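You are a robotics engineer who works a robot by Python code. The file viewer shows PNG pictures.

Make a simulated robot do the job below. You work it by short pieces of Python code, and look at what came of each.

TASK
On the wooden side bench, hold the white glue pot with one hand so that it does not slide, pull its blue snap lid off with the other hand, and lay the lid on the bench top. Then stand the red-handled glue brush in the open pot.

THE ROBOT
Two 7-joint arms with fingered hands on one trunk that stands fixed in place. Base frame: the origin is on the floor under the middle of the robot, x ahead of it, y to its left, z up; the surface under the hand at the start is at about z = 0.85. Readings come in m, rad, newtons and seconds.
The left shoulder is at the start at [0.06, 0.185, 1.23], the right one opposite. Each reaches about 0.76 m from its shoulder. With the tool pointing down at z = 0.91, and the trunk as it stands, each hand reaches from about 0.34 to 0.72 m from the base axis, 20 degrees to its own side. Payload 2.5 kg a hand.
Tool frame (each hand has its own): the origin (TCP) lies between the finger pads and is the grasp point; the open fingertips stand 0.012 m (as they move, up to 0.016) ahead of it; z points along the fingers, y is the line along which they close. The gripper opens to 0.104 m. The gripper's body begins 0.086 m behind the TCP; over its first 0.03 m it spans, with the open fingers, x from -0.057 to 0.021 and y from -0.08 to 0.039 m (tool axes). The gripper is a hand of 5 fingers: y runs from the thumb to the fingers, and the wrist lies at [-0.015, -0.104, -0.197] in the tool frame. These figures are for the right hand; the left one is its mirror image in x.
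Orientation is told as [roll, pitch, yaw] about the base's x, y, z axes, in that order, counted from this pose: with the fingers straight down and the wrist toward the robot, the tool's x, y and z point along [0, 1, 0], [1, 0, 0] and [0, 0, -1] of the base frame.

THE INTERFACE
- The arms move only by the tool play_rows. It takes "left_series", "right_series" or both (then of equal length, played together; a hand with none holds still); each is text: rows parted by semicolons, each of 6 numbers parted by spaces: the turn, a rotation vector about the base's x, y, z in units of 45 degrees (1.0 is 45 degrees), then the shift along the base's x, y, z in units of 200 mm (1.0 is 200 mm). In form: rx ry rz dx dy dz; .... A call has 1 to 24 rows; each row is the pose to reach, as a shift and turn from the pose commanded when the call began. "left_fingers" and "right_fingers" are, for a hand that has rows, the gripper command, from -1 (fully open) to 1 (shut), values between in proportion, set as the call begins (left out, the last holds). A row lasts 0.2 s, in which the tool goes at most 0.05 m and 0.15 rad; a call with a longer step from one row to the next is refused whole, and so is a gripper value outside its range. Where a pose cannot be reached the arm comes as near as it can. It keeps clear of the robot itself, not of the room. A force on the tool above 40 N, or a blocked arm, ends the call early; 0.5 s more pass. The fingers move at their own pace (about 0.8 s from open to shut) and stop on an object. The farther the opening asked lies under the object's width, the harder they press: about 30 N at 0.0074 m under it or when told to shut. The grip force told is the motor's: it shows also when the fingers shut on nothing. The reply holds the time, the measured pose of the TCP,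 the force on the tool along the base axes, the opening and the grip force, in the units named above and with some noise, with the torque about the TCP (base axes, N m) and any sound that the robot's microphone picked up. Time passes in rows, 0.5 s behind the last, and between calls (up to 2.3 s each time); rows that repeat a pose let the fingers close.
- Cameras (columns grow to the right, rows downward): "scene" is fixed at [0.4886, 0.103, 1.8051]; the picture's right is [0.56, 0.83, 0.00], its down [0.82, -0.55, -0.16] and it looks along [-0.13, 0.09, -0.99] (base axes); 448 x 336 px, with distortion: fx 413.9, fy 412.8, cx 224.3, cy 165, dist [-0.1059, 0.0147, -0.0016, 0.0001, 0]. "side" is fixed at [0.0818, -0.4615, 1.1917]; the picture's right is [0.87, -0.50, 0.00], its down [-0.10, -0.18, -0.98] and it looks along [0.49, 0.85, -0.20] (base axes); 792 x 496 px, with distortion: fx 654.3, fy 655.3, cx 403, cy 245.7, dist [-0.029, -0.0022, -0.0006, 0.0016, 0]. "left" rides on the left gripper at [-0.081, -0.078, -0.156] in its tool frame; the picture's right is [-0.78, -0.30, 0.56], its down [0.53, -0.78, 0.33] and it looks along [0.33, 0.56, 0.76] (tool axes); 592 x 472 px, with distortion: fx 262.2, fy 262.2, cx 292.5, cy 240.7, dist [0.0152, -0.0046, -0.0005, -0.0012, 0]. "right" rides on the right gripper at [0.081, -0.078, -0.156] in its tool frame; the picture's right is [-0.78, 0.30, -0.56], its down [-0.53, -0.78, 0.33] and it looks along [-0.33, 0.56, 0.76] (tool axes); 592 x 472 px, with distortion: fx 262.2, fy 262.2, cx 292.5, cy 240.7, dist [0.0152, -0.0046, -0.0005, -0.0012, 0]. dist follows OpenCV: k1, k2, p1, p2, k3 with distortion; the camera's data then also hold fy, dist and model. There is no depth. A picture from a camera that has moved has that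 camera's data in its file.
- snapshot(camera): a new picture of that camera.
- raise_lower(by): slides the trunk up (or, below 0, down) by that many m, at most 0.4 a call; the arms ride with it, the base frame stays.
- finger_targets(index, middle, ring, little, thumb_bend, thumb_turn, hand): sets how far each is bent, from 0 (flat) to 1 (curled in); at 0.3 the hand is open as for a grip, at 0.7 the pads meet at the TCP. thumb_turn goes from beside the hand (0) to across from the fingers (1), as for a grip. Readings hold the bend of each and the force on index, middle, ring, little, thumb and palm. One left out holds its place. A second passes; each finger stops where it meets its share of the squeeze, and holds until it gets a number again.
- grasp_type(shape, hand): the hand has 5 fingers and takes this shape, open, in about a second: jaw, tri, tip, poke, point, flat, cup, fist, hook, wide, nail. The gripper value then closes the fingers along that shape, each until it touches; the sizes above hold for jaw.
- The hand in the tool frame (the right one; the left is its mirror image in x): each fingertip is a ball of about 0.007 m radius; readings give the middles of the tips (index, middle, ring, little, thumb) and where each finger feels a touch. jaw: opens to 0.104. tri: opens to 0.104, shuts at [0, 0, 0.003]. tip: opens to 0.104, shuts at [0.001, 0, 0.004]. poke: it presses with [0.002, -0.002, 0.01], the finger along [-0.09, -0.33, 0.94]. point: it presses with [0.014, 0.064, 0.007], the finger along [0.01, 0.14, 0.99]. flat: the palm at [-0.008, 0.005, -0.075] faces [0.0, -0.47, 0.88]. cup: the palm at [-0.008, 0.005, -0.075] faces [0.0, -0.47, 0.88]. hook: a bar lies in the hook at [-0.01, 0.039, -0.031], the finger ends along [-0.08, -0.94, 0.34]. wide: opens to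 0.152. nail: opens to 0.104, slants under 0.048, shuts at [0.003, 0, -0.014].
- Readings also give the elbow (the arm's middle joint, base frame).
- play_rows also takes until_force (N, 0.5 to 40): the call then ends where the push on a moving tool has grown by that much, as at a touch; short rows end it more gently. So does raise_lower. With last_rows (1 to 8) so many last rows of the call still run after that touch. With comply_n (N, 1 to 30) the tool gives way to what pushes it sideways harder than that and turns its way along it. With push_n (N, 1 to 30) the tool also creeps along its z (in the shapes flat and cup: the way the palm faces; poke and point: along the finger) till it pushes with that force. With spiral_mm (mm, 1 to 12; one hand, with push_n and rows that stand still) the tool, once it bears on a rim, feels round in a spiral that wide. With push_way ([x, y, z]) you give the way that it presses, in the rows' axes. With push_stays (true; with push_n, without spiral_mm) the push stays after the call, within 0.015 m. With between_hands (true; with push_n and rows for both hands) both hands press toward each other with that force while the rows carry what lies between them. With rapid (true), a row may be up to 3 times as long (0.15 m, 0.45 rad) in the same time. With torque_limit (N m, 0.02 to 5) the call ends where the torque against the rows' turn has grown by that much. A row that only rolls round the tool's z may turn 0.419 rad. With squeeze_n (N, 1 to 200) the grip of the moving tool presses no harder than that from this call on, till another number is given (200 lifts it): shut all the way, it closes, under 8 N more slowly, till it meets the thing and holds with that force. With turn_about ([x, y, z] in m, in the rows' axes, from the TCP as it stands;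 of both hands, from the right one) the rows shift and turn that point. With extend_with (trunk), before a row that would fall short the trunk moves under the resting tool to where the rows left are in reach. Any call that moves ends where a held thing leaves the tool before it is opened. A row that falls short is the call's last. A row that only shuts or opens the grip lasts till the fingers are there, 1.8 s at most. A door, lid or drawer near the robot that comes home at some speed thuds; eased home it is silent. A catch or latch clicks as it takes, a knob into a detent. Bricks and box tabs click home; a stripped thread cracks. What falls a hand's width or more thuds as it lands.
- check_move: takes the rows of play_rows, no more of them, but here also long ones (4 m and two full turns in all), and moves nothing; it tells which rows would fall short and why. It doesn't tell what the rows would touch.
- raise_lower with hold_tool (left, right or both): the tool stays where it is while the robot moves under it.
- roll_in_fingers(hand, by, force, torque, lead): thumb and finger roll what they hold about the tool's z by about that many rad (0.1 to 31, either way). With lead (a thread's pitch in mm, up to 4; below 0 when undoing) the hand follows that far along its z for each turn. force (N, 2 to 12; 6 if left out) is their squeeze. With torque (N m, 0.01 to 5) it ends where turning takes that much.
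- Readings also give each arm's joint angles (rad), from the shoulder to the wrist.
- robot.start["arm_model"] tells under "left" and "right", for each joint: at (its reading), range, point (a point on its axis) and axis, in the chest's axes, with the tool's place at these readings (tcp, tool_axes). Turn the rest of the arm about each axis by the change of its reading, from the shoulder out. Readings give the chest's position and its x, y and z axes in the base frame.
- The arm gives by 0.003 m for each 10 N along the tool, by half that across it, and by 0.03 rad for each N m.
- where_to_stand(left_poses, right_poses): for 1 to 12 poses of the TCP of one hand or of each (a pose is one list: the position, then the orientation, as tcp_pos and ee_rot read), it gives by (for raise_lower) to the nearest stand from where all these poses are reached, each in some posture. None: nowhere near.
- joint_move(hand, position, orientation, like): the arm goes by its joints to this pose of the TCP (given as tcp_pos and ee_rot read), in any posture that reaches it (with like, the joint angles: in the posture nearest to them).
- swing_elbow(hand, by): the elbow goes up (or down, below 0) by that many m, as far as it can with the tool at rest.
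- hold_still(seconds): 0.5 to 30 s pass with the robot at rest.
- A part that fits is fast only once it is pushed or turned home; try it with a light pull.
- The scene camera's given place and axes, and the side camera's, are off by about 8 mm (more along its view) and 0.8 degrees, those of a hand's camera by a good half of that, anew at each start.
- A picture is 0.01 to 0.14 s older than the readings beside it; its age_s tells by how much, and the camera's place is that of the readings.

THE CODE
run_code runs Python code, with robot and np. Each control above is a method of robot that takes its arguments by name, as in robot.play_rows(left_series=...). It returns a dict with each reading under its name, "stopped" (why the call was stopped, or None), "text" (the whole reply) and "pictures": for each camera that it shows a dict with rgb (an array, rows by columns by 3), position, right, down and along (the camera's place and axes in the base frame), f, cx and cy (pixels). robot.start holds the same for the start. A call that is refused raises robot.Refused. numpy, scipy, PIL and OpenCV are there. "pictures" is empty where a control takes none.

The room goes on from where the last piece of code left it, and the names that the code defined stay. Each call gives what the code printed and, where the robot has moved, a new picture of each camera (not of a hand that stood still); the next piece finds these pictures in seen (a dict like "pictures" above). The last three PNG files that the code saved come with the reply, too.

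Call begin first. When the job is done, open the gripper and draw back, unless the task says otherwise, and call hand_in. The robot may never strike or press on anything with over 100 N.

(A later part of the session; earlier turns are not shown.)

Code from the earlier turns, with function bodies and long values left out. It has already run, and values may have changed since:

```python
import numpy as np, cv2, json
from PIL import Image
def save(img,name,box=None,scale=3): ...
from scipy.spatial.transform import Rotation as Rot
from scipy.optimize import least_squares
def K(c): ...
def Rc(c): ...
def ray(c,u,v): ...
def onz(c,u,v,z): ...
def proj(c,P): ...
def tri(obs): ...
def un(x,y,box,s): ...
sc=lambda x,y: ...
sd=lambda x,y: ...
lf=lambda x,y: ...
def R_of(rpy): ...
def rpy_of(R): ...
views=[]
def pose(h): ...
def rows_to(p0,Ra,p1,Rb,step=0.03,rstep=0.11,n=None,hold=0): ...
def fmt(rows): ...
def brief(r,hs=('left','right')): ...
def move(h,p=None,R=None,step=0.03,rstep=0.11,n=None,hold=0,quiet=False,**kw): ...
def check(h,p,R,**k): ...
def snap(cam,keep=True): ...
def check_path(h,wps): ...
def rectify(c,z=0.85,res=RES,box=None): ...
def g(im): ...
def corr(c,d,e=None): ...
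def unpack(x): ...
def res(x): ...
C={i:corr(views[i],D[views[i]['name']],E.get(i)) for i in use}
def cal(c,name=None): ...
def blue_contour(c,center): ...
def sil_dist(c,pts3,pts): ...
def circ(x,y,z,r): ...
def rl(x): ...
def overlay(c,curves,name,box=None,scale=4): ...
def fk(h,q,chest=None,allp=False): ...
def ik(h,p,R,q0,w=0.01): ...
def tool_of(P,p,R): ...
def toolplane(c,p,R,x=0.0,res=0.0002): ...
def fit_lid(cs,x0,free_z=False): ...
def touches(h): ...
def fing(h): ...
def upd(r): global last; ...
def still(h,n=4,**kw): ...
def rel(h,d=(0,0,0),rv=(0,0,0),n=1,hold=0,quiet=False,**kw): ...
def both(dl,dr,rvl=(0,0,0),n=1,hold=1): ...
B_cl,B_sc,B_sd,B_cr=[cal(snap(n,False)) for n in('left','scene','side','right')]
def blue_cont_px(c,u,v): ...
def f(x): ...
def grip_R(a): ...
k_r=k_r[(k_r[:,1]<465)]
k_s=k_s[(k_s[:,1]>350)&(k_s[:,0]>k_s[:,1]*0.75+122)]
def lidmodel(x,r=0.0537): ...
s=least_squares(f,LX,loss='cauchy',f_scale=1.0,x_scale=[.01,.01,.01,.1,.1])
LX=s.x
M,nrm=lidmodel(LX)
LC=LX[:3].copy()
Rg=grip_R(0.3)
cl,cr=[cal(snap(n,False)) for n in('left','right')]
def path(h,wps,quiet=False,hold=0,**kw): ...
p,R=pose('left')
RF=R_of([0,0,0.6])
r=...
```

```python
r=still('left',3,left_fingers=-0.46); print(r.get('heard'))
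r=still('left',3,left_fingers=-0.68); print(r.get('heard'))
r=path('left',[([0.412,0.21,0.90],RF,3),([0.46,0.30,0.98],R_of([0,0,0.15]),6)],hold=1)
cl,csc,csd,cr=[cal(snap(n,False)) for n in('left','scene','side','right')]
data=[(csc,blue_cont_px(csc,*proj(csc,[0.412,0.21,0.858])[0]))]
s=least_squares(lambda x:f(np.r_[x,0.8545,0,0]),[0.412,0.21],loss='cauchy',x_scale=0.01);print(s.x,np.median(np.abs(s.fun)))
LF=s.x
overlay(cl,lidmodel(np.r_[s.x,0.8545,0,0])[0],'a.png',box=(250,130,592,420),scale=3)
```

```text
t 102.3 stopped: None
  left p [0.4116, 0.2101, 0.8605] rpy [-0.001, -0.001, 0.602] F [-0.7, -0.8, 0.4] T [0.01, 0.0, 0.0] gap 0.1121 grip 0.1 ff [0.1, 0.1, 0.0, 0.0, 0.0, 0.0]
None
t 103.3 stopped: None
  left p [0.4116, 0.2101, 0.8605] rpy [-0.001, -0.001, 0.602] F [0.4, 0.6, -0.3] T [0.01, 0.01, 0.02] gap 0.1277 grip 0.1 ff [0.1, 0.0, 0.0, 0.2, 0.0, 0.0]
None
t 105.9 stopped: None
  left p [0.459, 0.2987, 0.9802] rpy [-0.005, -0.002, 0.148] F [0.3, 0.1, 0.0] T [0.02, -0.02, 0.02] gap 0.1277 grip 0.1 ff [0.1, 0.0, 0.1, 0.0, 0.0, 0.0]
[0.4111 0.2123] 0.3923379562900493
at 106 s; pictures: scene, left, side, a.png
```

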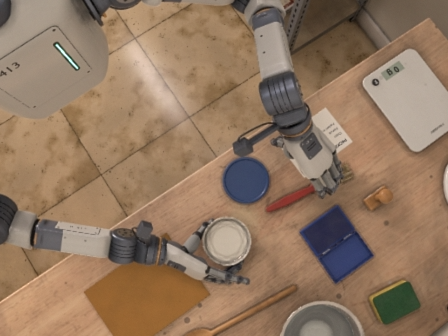

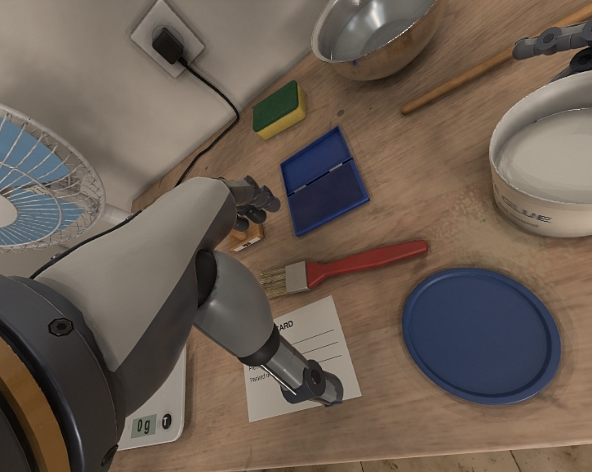

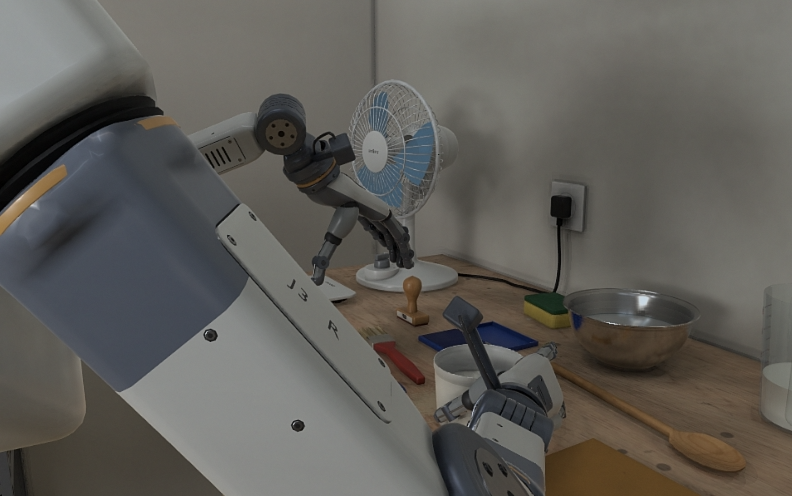

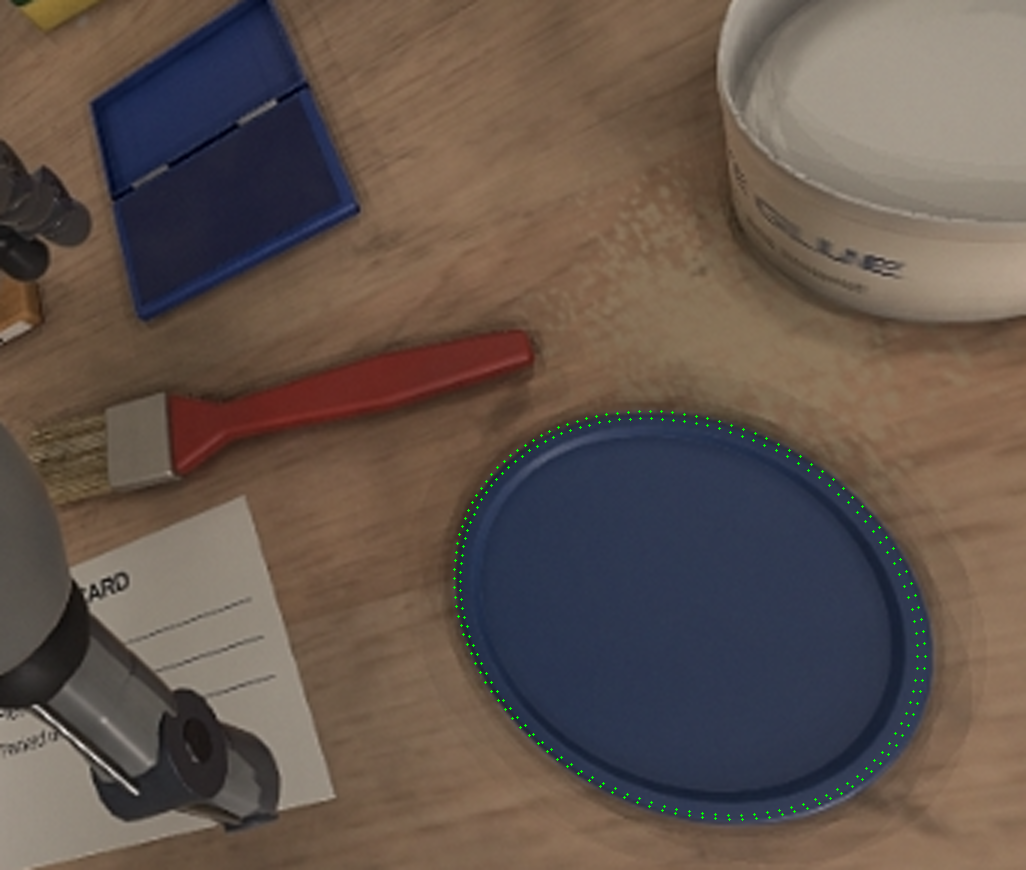

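```python
views.append(cl)
box=(0.47,0.59,0.19,0.45);RS=0.0002
def grid(im):
    im=im.copy(); im[::50,::5]=(0,255,0);im[::5,::50]=(0,255,0); return im
a=grid(rectify(cl,0.859,RS,box));b=grid(rectify(C[11],0.859,RS,box))
Image.fromarray(np.vstack([a,b])).save('a.png')
# side profile: project the start side picture on the vertical plane along the handle's near side
def vplane(c,o,u,u0,u1,z0,z1,res=0.0002):
    us=np.arange(u0,u1,res);zs=np.arange(z1,z0,-res);ZZ,UU=np.meshgrid(zs,us,indexing='ij')
    P=np.c_[o[0]+UU.ravel()*u[0],o[1]+UU.ravel()*u[1],ZZ.ravel()]
    uv=proj(c,P).astype('f4').reshape(UU.shape+(2,))
    return grid(cv2.remap(c['rgb'],uv[...,0],uv[...,1],cv2.INTER_CUBIC))
Image.fromarray(np.clip(vplane(C[3],[0.503,0.209],[0.987,-0.16],-0.03,0.03,0.84,0.88,0.0001)*1.5,0,255).astype('u1')).save('b.png')
x=[0.4978,0.097]
overlay(cr,[circ(*x,0.9235,0.0515),circ(*x,0.89,0.0475)],'c.png',box=(160,170,400,400),scale=4)
```

```text
at 106 s; pictures: a.png, b.png, c.png
```

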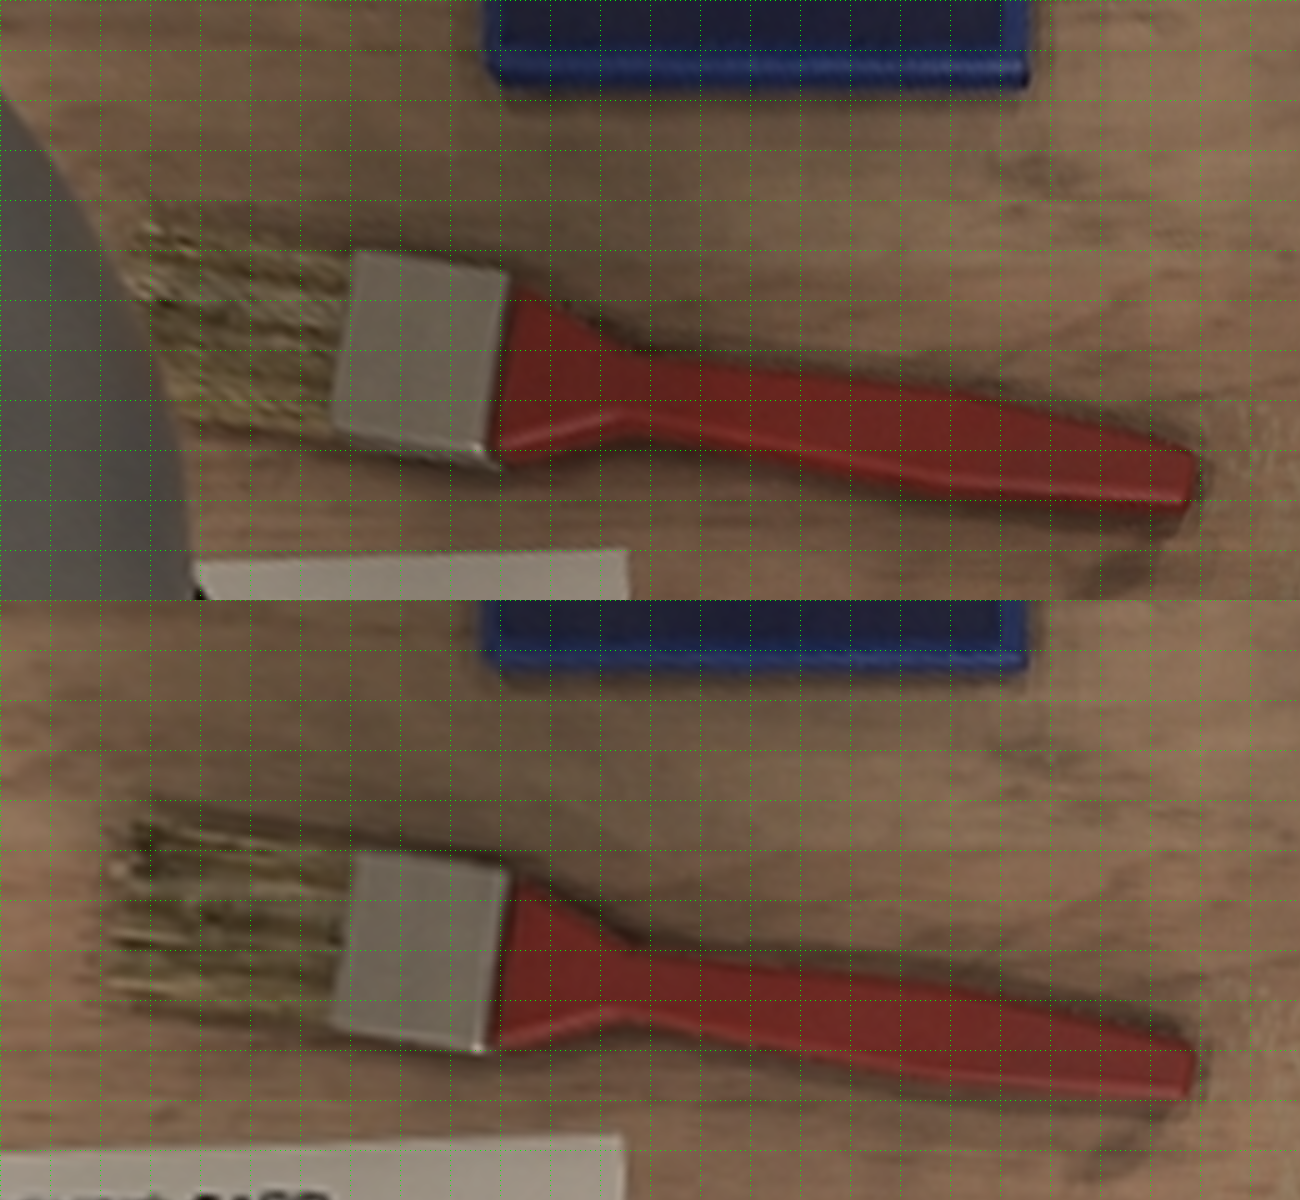

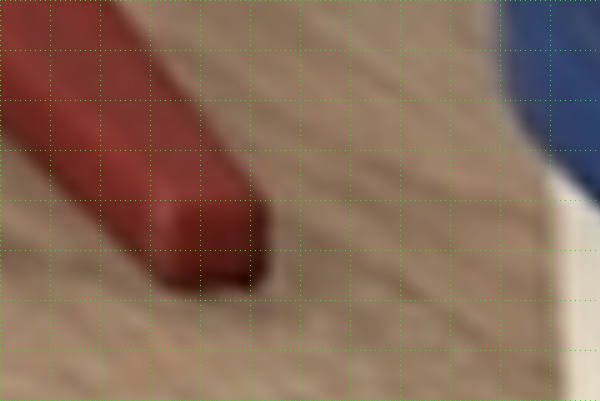

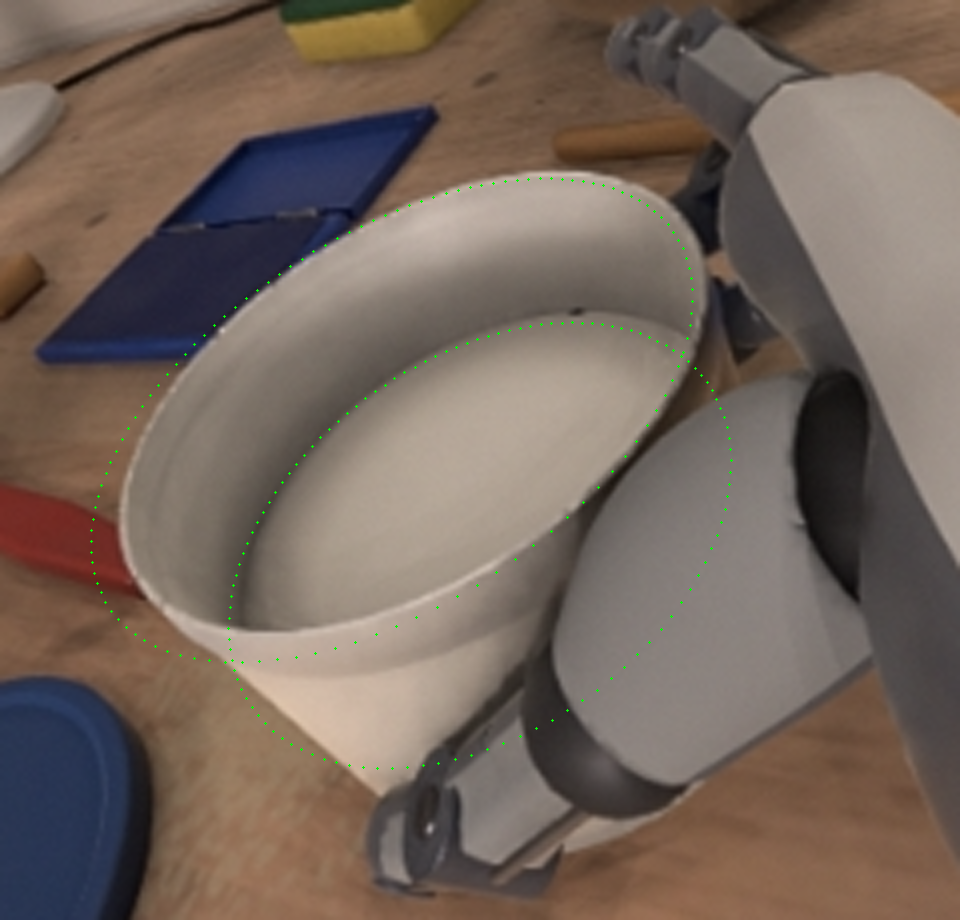

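```python
r=rel('right',(0,0,0.0015),n=1,hold=1,quiet=True);brief(r,('right',))
r=upd(robot.finger_targets(hand='right',middle=0.27,ring=0.28,thumb_bend=0.22));r=upd(robot.hold_still(seconds=0.7));brief(r,('right',));fing('right')
r=upd(robot.finger_targets(hand='right',middle=0.2,ring=0.2,thumb_bend=0.15,thumb_turn=0.93));fing('right')
p,R=pose('right')
r=move('right',p+[0,-0.03,0.006],R,step=0.005,until_force=2.5)
p,R=pose('right')
r=path('right',[(p+[0,-0.04,0.015],R,4),([0.51,-0.04,0.94],R_of([1.1,-0.1,0]),6)],hold=1)
print(r['right_joint angles'])
csc,cr=[cal(snap(n,False)) for n in('scene','right')]
save(csc['rgb'],'a.png',box=(160,150,300,290),scale=7)
```

```text
t 106.5 stopped: None
  right p [0.5054, 0.0969, 0.8897] rpy [1.109, -0.182, 0.0] F [-0.4, 0.8, 1.3] T [-0.01, 0.21, -0.04] gap 0.1374 grip 15.5 ff [0.0, 8.0, 8.3, 0.0, 15.9, 0.0]
t 108.5 stopped: None
  right p [0.5051, 0.0977, 0.8901] rpy [1.113, -0.189, -0.001] F [0.0, 0.0, 0.1] T [-0.01, 0.02, 0.0] gap 0.1414 grip 0.0 ff [0.0, 0.0, 0.1, 0.1, 0.0, 0.0]
right bend [0.05, 0.27, 0.28, 0.14, 0.07, 0.99] ff [0.0, 0.0, 0.1, 0.1, 0.0, 0.0] grip 0.0
 tips [[0.5911, 0.0859, 0.9249], [0.5697, 0.0953, 0.8912], [0.5706, 0.0862, 0.8775], [0.5771, 0.0519, 0.8725], [0.4409, 0.1, 0.8847]]
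right bend [0.05, 0.2, 0.2, 0.14, 0.24, 0.89] ff [0.0, 0.0, 0.1, 0.0, 0.1, 0.0] grip 0.1
 tips [[0.5911, 0.086, 0.9249], [0.5817, 0.0938, 0.8949], [0.5822, 0.0815, 0.8812], [0.5771, 0.052, 0.8725], [0.4331, 0.1005, 0.8884]]
t 111.2 stopped: None
  right p [0.5057, 0.068, 0.8968] rpy [1.112, -0.187, -0.001] F [0.1, -0.4, -0.7] T [-0.02, -0.02, 0.0] gap 0.1495 grip 0.1 ff [0.1, 0.0, 0.0, 0.0, 0.1, 0.0]
t 113.8 stopped: None
  right p [0.5106, -0.0416, 0.9386] rpy [1.096, -0.103, 0.005] F [0.1, -0.4, -0.6] T [0.01, 0.03, 0.02] gap 0.1496 grip 0.1 ff [0.0, 0.1, 0.0, 0.0, 0.0, 0.0]
[1.098, 0.84, -1.737, 1.536, -2.059, -0.209, -1.813]
at 114 s; pictures: scene, right, side, a.png
```

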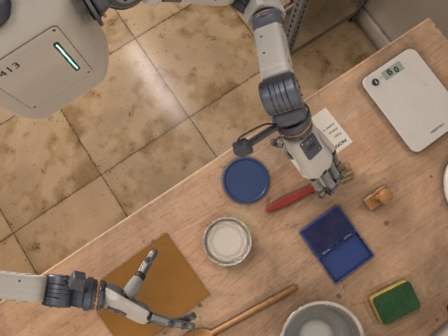

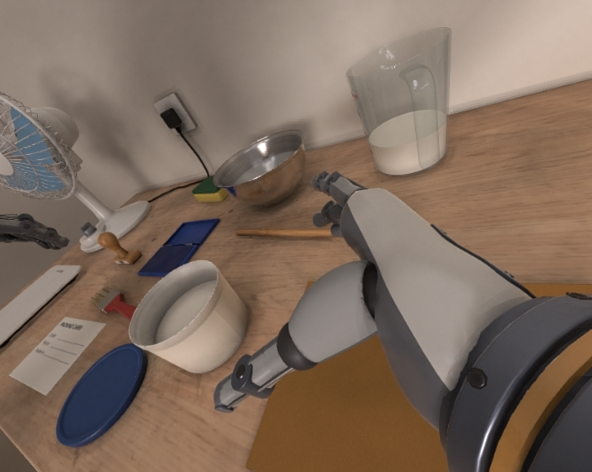

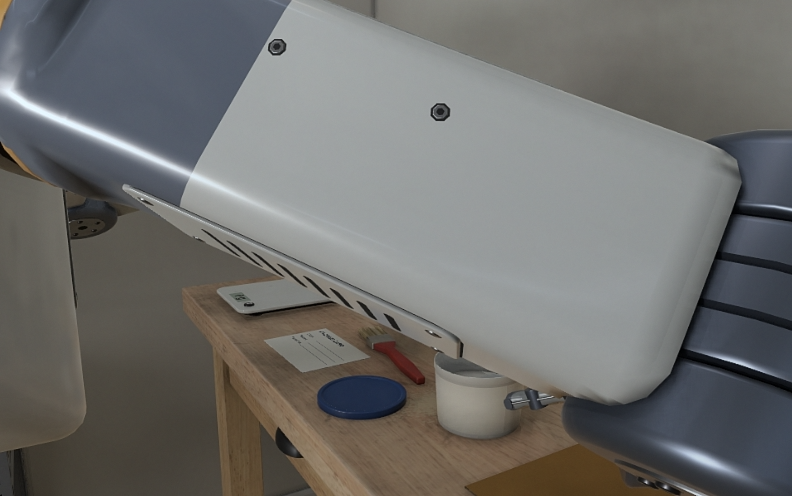

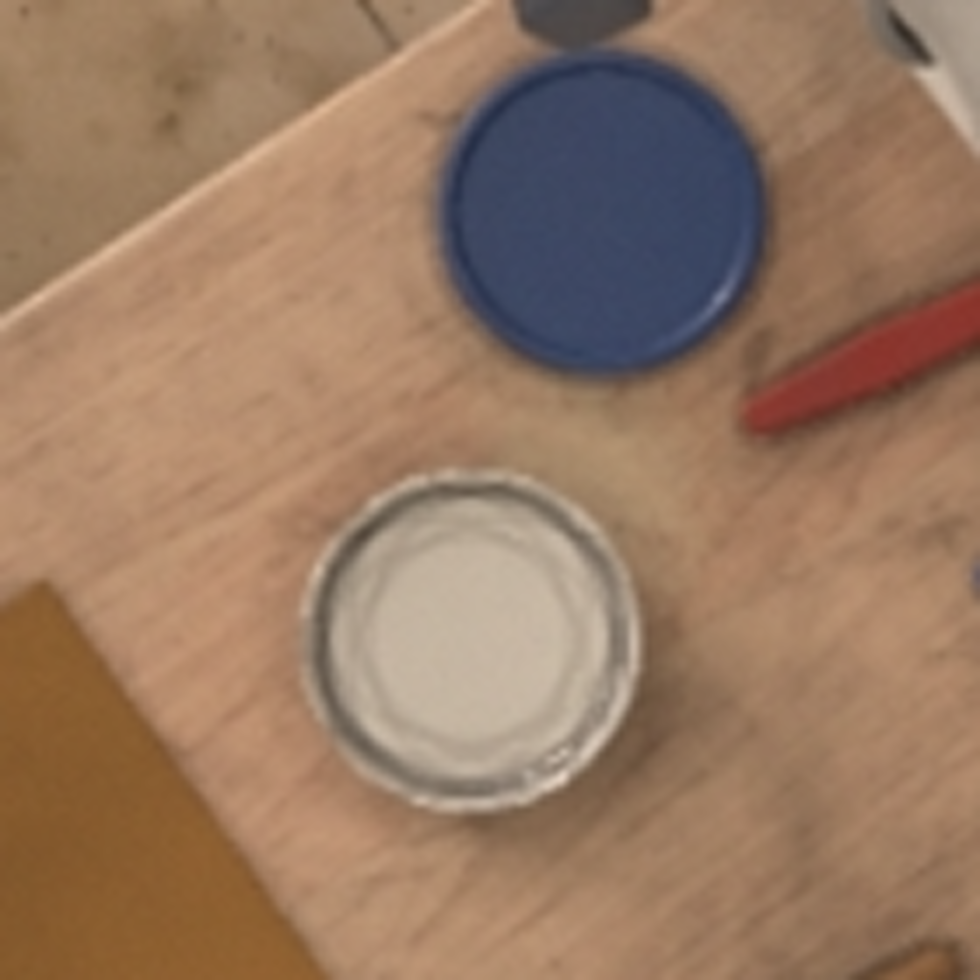

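```python
r=move('right',[0.49,-0.08,0.94],R_of([1.1,-0.1,-0.1]),step=0.015)
r=upd(robot.swing_elbow(hand='right',by=-0.10));print(r['right_elbow'],r['right_joint angles'],r['stopped'])
r=upd(robot.grasp_type(shape='tri',hand='left'));print(r['left_fingertips'])
r=still('left',4,left_fingers=0.65,squeeze_n=12);print(r['left_fingertips'])
r=still('left',3,left_fingers=0.2);print(r['left_fingertips'])
BT=np.array([0.4945,0.212]);BU=np.array([0.154,0.988])
RB=R_of([0,0,-0.155]);g=BT+BU*0.055;print(g)
r=move('left',[g[0],g[1],0.90],RB,step=0.02,hold=1)
fing('left')
cl=cal(snap('left',False))
def brush_pts(tail,ax,wd,nr):
    prof=[(0,0.0055),(0.049,0.0093),(0.114,0.0065),(0.139,0.017),(0.171,0.018),(0.219,0.02)]
    s=np.linspace(0,0.219,74);w=np.interp(s,*zip(*prof));out=[]
    for sg in(-1,1): out.append(tail+np.outer(s,ax)+sg*np.outer(w,wd)+nr*0.004)
    return out
B0=(np.r_[BT,0.855],np.r_[BU,0],np.array([BU[1],-BU[0],0]),np.array([0,0,1.]))
overlay(cl,brush_pts(*B0),'a.png',box=(170,170,430,400),scale=4)
```

```text
t 114.9 stopped: None
  right p [0.49, -0.0804, 0.9417] rpy [1.103, -0.098, -0.102] F [0.2, 0.0, 0.1] T [0.01, 0.01, 0.01] gap 0.1498 grip 0.1 ff [0.0, 0.1, 0.0, 0.0, 0.1, 0.0]
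[0.1681, -0.3972, 1.0988] [0.653, 0.974, -1.196, 1.7, -2.672, -0.037, -1.398] None
[[-0.0082, 0.0581, 0.0039], [0.0091, 0.0602, 0.0023], [0.0247, -0.0065, -0.0498], [0.0363, -0.0089, -0.0566], [-0.002, -0.0602, 0.0017]]
t 119.5 stopped: None
  left p [0.46, 0.3, 0.9787] rpy [-0.005, -0.002, 0.148] F [-0.9, 0.2, -0.3] T [-0.02, 0.0, -0.01] gap 0.0164 grip 0.1 ff [0.0, 0.0, 0.0, 0.0, 0.0, 0.1]
[[-0.0089, 0.0158, 0.004], [0.0091, 0.0162, 0.0043], [0.0244, -0.0067, -0.0546], [0.0361, -0.0083, -0.0616], [-0.0004, -0.0172, 0.0027]]
t 120.9 stopped: None
  left p [0.46, 0.3, 0.9787] rpy [-0.005, -0.002, 0.148] F [-0.2, 0.1, 0.0] T [0.04, -0.02, 0.02] gap 0.0387 grip 0.2 ff [0.0, 0.1, 0.0, 0.0, 0.0, 0.0]
[[-0.0087, 0.0278, 0.0036], [0.0089, 0.0275, 0.0044], [0.0244, -0.0067, -0.0546], [0.0361, -0.0083, -0.0616], [-0.0002, -0.029, 0.0029]]
[0.503  0.2663]
t 123.2 stopped: None
  left p [0.5022, 0.2668, 0.9009] rpy [0.001, -0.003, -0.152] F [0.4, 0.3, 0.3] T [0.01, -0.02, 0.0] gap 0.0387 grip 0.2 ff [0.0, 0.0, 0.1, 0.0, 0.1, 0.0]
left bend [0.54, 0.54, 0.95, 0.96, 0.55, 1.0] ff [0.0, 0.0, 0.1, 0.0, 0.1, 0.0] grip 0.2
 tips [[0.5284, 0.254, 0.8974], [0.5307, 0.2714, 0.8966], [0.4991, 0.2919, 0.9555], [0.4993, 0.3037, 0.9625], [0.4735, 0.271, 0.8979]]
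at 123 s; pictures: scene, right, left, side, a.png
```

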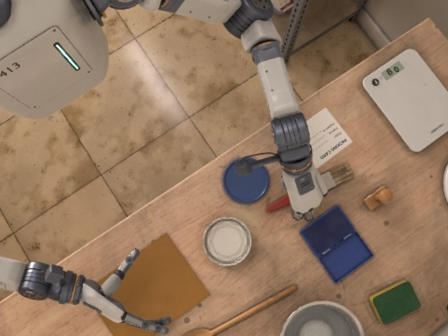

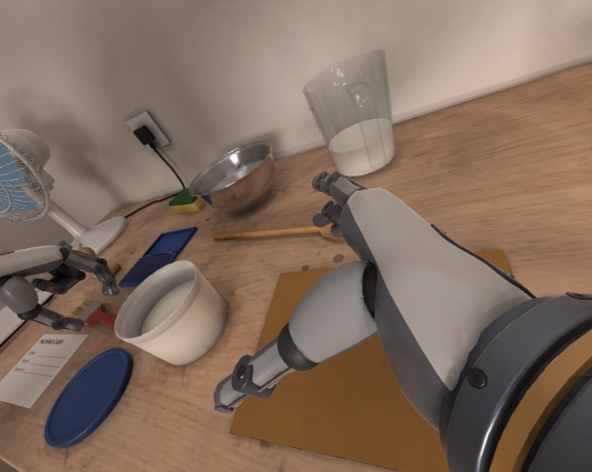

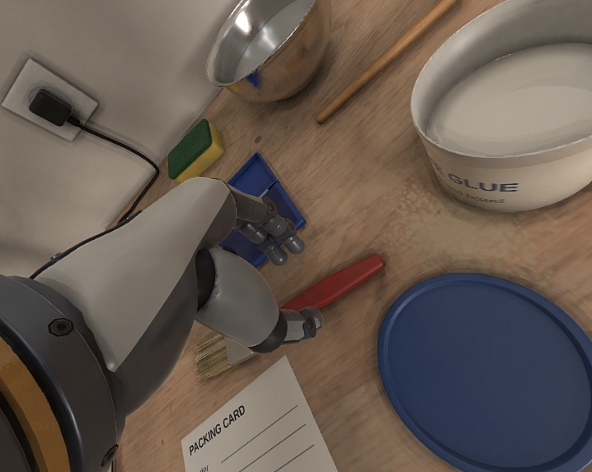

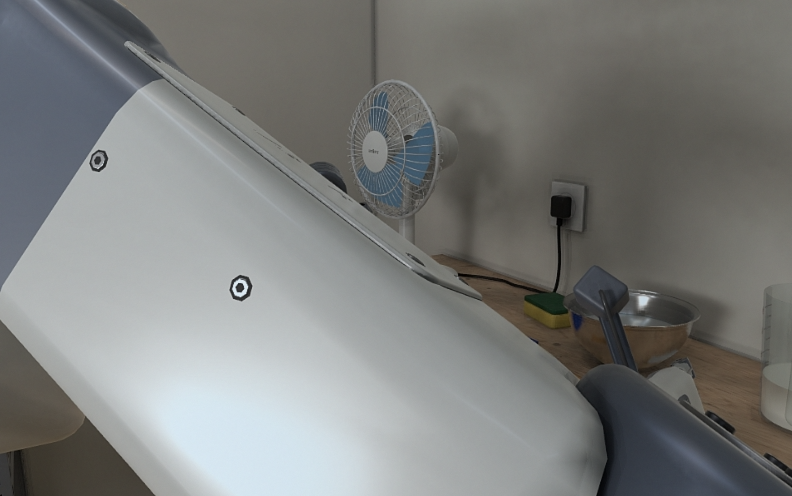

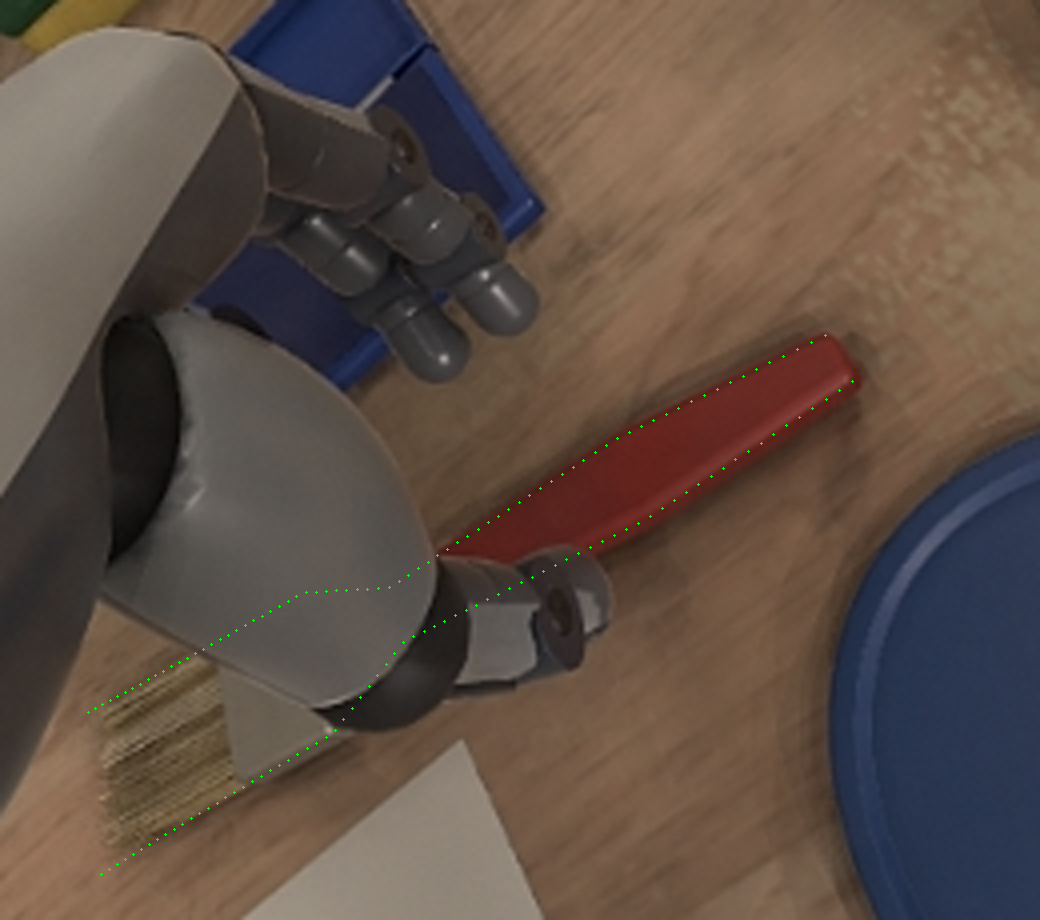

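```python
for Rr,pp in [(R_of([0.6,0,0]),[0.52,-0.12,1.16]),(R_of([0.8,0,-0.1]),[0.52,-0.10,1.17])]:
    check('right',pp,Rr,step=0.015,rstep=0.05)
    q,e=ik('right',np.array(pp),Rr,np.array([1.5,0.6,-1.3,1.6,-1.9,1.0,-2.1]));print(q,e,fk('right',q,allp=True)[2][[3,5]])
```

```text
every row is in reach
right fingertips at the last pose, as now bent (base frame): [[0.612, -0.121, 1.181], [0.597, -0.128, 1.152], [0.595, -0.146, 1.147], [0.589, -0.174, 1.154], [0.448, -0.111, 1.169]]
[ 1.5059  0.9824 -1.1773  1.7521 -1.6511  1.0664 -2.1587] 2.9702998341050777e-05 [[ 0.2253 -0.3992  1.227 ]
 [ 0.4156 -0.2437  1.3143]]
every row is in reach
right fingertips at the last pose, as now bent (base frame): [[0.611, -0.114, 1.19], [0.596, -0.114, 1.161], [0.592, -0.13, 1.152], [0.583, -0.158, 1.154], [0.449, -0.086, 1.181]]
[ 1.4432  1.0258 -1.1626  1.8459 -1.7102  0.9068 -1.9197] 4.2385190318430417e-05 [[ 0.2154 -0.4062  1.2182]
 [ 0.401  -0.2407  1.2967]]
at 123 s; pictures: scene, side
```

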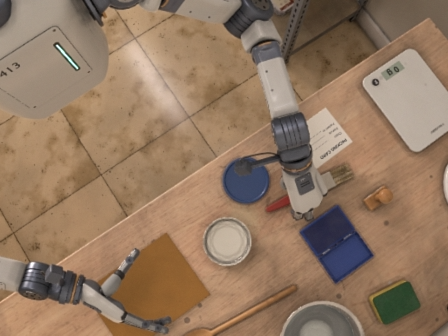

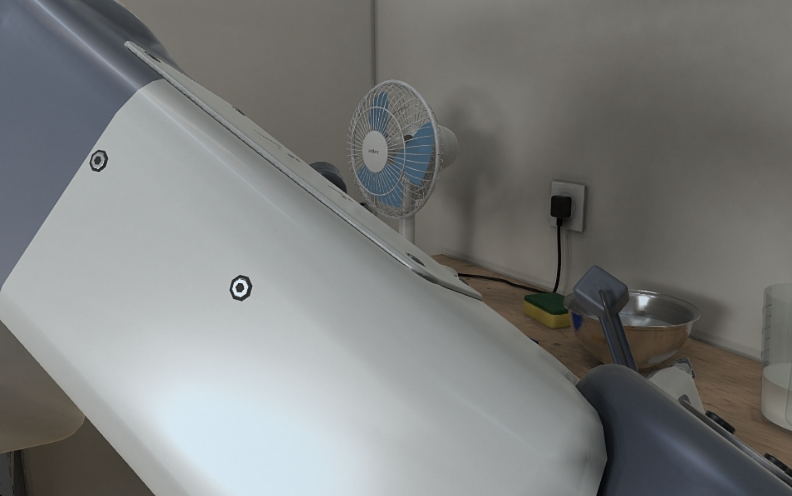

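```python
r=path('right',[([0.52,-0.07,1.05],R_of([0.85,0,-0.05]),7),([0.54,-0.08,1.17],R_of([0.5,0,0]),8)],hold=1)
print(r['right_elbow'],r['right_joint angles'])
r=move('left',[g[0]+0.0005,g[1],0.870],RB,step=0.008)
r=move('left',[g[0]+0.0005,g[1],0.857],RB,step=0.002,until_force=2);fing('left')
cl,csd=[cal(snap(n,False)) for n in('left','side')]
overlay(cl,brush_pts(*B0),'a.png',box=(170,170,430,400),scale=4)
save(csd['rgb'],'b.png',box=(330,290,470,410),scale=7)
```

```text
t 126.7 stopped: None
  right p [0.5404, -0.0793, 1.1695] rpy [0.502, 0.001, -0.006] F [0.2, -0.1, -0.1] T [-0.02, 0.01, -0.03] gap 0.1498 grip 0.0 ff [0.0, 0.0, 0.1, 0.0, 0.0, 0.0]
[0.252, -0.3665, 1.2895] [1.868, 0.805, -1.597, 1.641, -1.599, 0.984, -2.058]
t 127.9 stopped: None
  left p [0.502, 0.2673, 0.8703] rpy [-0.001, -0.004, -0.161] F [0.2, -0.8, -0.3] T [-0.01, 0.01, 0.01] gap 0.0387 grip 0.0 ff [0.1, 0.1, 0.0, 0.1, 0.1, 0.0]
t 129.7 stopped: stopped in row 6 (left hand): the force on the tool changed by as much as was asked; the commanded pose now lies on the row's line, as far along as the tool got
  left p [0.5024, 0.267, 0.8626] rpy [0.003, 0.006, -0.164] F [-1.0, 0.2, 1.2] T [-0.02, -0.02, -0.01] gap 0.0391 grip 0.1 ff [0.4, 0.3, 0.0, 0.0, 0.0, 0.0]
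left bend [0.54, 0.54, 0.95, 0.96, 0.55, 1.0] ff [0.4, 0.3, 0.0, 0.0, 0.0, 0.0] grip 0.1
 tips [[0.5284, 0.2539, 0.8588], [0.531, 0.2713, 0.8581], [0.5001, 0.292, 0.9173], [0.5004, 0.3037, 0.9244], [0.4737, 0.2715, 0.8599]]
 touch [[0.5291, 0.2487, 0.8511], None, None, None, None]
at 130 s; pictures: scene, right, left, side, a.png, b.png
```

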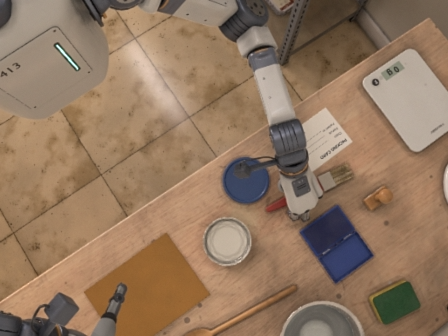

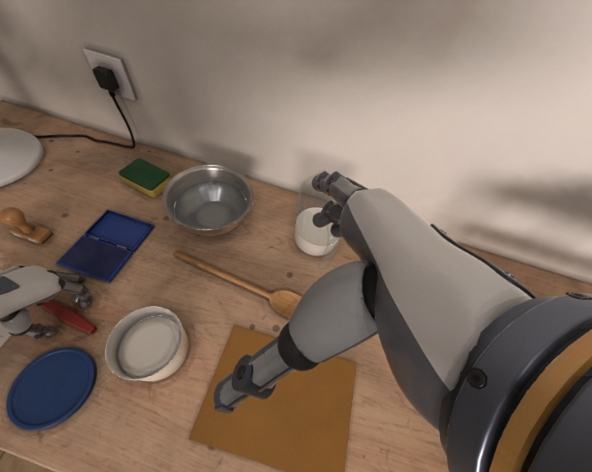

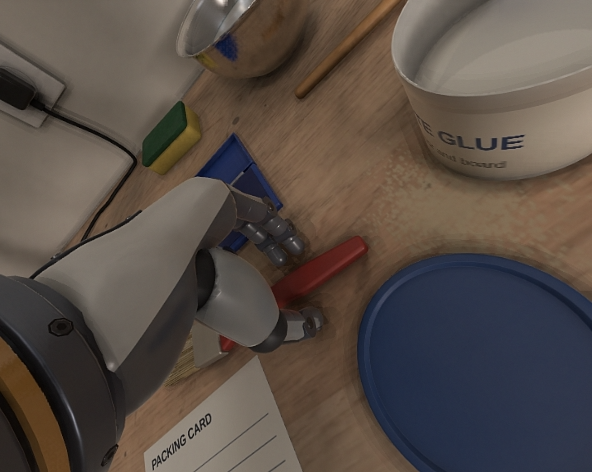

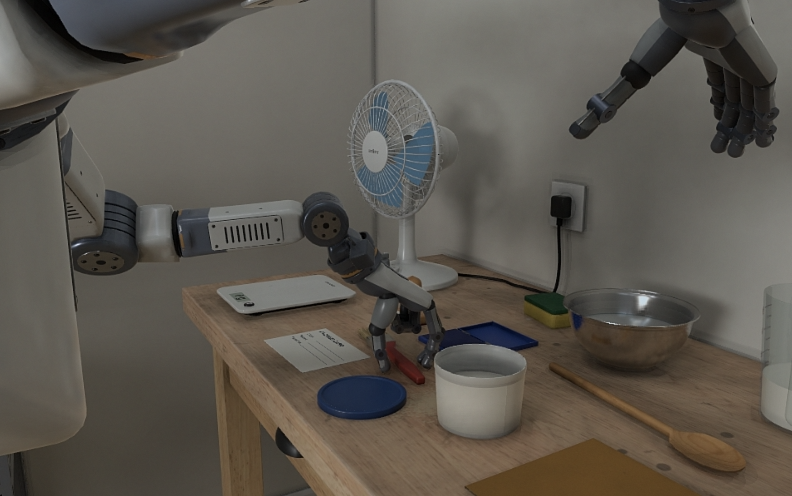

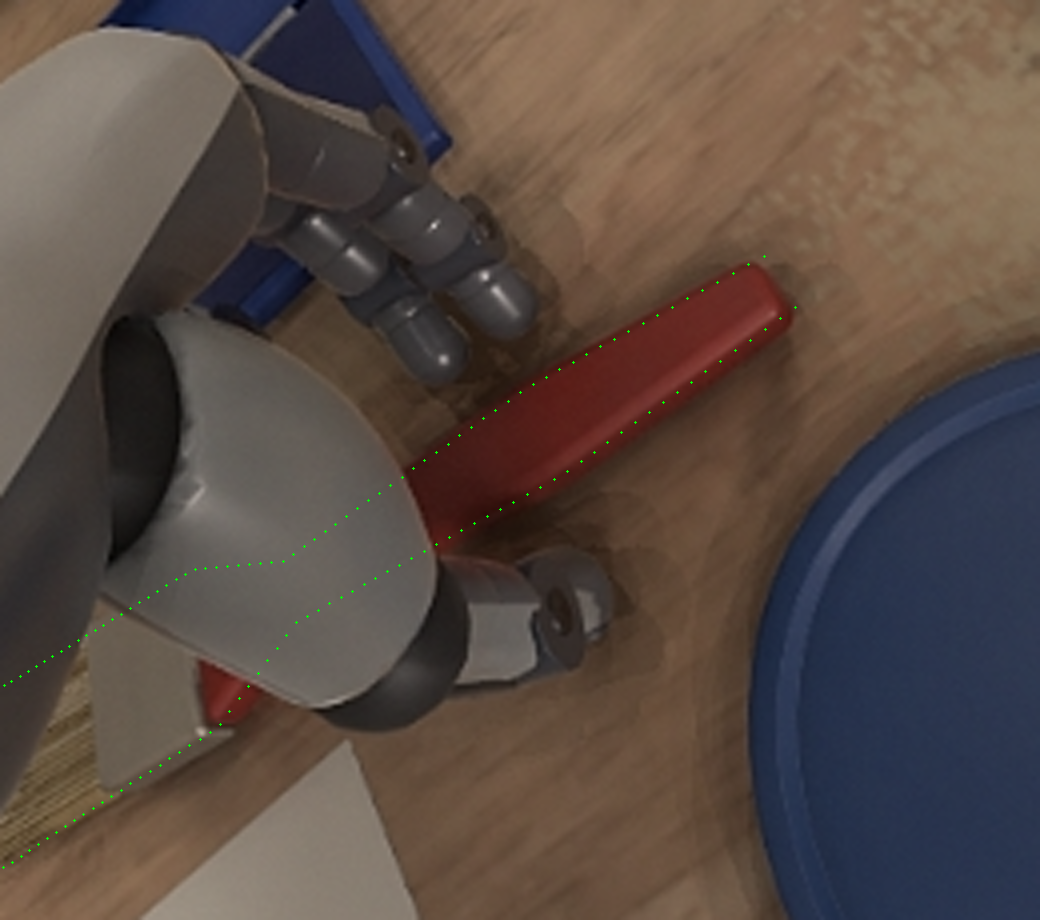

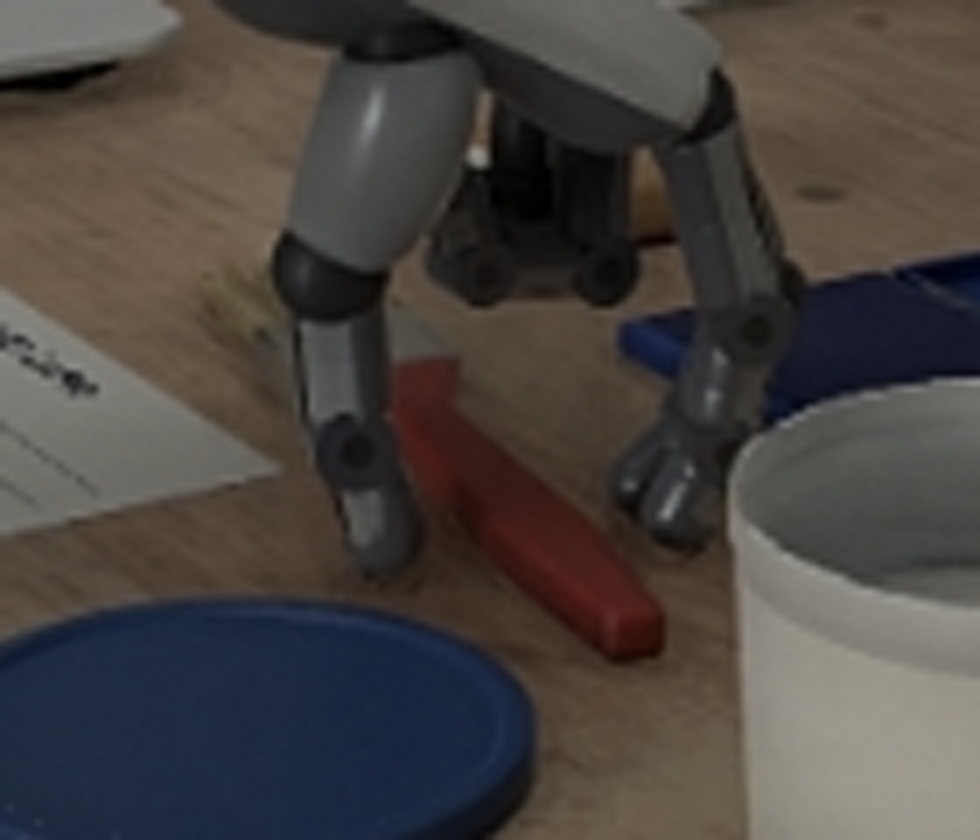

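```python
r=still('left',7,left_fingers=1,squeeze_n=6);fing('left');print(r['left_fingertips'],r.get('left_touch'))
r=rel('left',(0,0,0.007),n=3,hold=1,quiet=True);brief(r,('left',));print(r['left_fingertips'],r.get('left_touch'))
c1=cal(snap('left',False))
r=upd(robot.hold_still(seconds=4));brief(r,('left',));print(r['left_fingertips'],r.get('left_touch'))
c2=cal(snap('left',False));csd=cal(snap('side',False))
save(np.hstack([c1['rgb'][200:400,160:400],c2['rgb'][200:400,160:400]]),'a.png',scale=3)
save(csd['rgb'],'b.png',box=(330,290,470,410),scale=7)
```

```text
t 132.0 stopped: None
  left p [0.5037, 0.267, 0.8609] rpy [0.003, 0.006, -0.164] F [-0.1, 0.3, 1.8] T [0.01, 0.0, 0.01] gap 0.014 grip 5.9 ff [2.8, 4.7, 0.0, 0.0, 6.7, 0.1]
left bend [0.64, 0.63, 1.0, 1.0, 0.64, 1.0] ff [2.8, 4.7, 0.0, 0.0, 6.7, 0.1] grip 5.9
 tips [[0.5168, 0.256, 0.8566], [0.5193, 0.2724, 0.8572], [0.5022, 0.2925, 0.925], [0.5027, 0.303, 0.9298], [0.4857, 0.2685, 0.8576]]
 touch [[0.5108, 0.2575, 0.8562], [0.5155, 0.2745, 0.855], None, None, [0.4917, 0.2686, 0.8564]]
[[-0.0087, 0.0147, 0.0042], [0.0079, 0.0145, 0.0036], [0.0251, -0.006, -0.064], [0.0356, -0.0073, -0.0688], [-0.0015, -0.018, 0.0034]] [[-0.0082, 0.0086, 0.0046], [0.0093, 0.0105, 0.0059], None, None, [-0.0004, -0.0121, 0.0046]]
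t 132.9 stopped: None
  left p [0.5022, 0.2673, 0.8687] rpy [0.001, 0.006, -0.164] F [-0.2, 0.2, -0.1] T [-0.01, 0.0, -0.02] gap 0.0136 grip 6.2 ff [2.8, 3.6, 0.0, 0.1, 6.4, 0.0]
[[-0.0087, 0.0147, 0.0042], [0.0078, 0.0153, 0.0054], [0.0252, -0.0056, -0.0646], [0.0371, -0.0058, -0.0703], [-0.0015, -0.018, 0.0034]] [[-0.0082, 0.009, 0.0039], [0.009, 0.0097, 0.0055], None, None, [0.0001, -0.0116, 0.0035]]
t 136.9 stopped: None
  left p [0.5023, 0.2673, 0.8687] rpy [0.001, 0.006, -0.164] F [-0.3, 0.4, -1.0] T [-0.01, -0.03, 0.0] gap 0.0136 grip 5.9 ff [2.8, 3.5, 0.1, 0.0, 6.2, 0.0]
[[-0.0087, 0.0147, 0.0042], [0.0078, 0.0153, 0.0054], [0.0252, -0.0056, -0.0646], [0.0371, -0.0058, -0.0703], [-0.0015, -0.018, 0.0034]] [[-0.0081, 0.0087, 0.0039], [0.0083, 0.0097, 0.005], None, None, [-0.0001, -0.0119, 0.0025]]
at 137 s; pictures: scene, left, side, a.png, b.png
```

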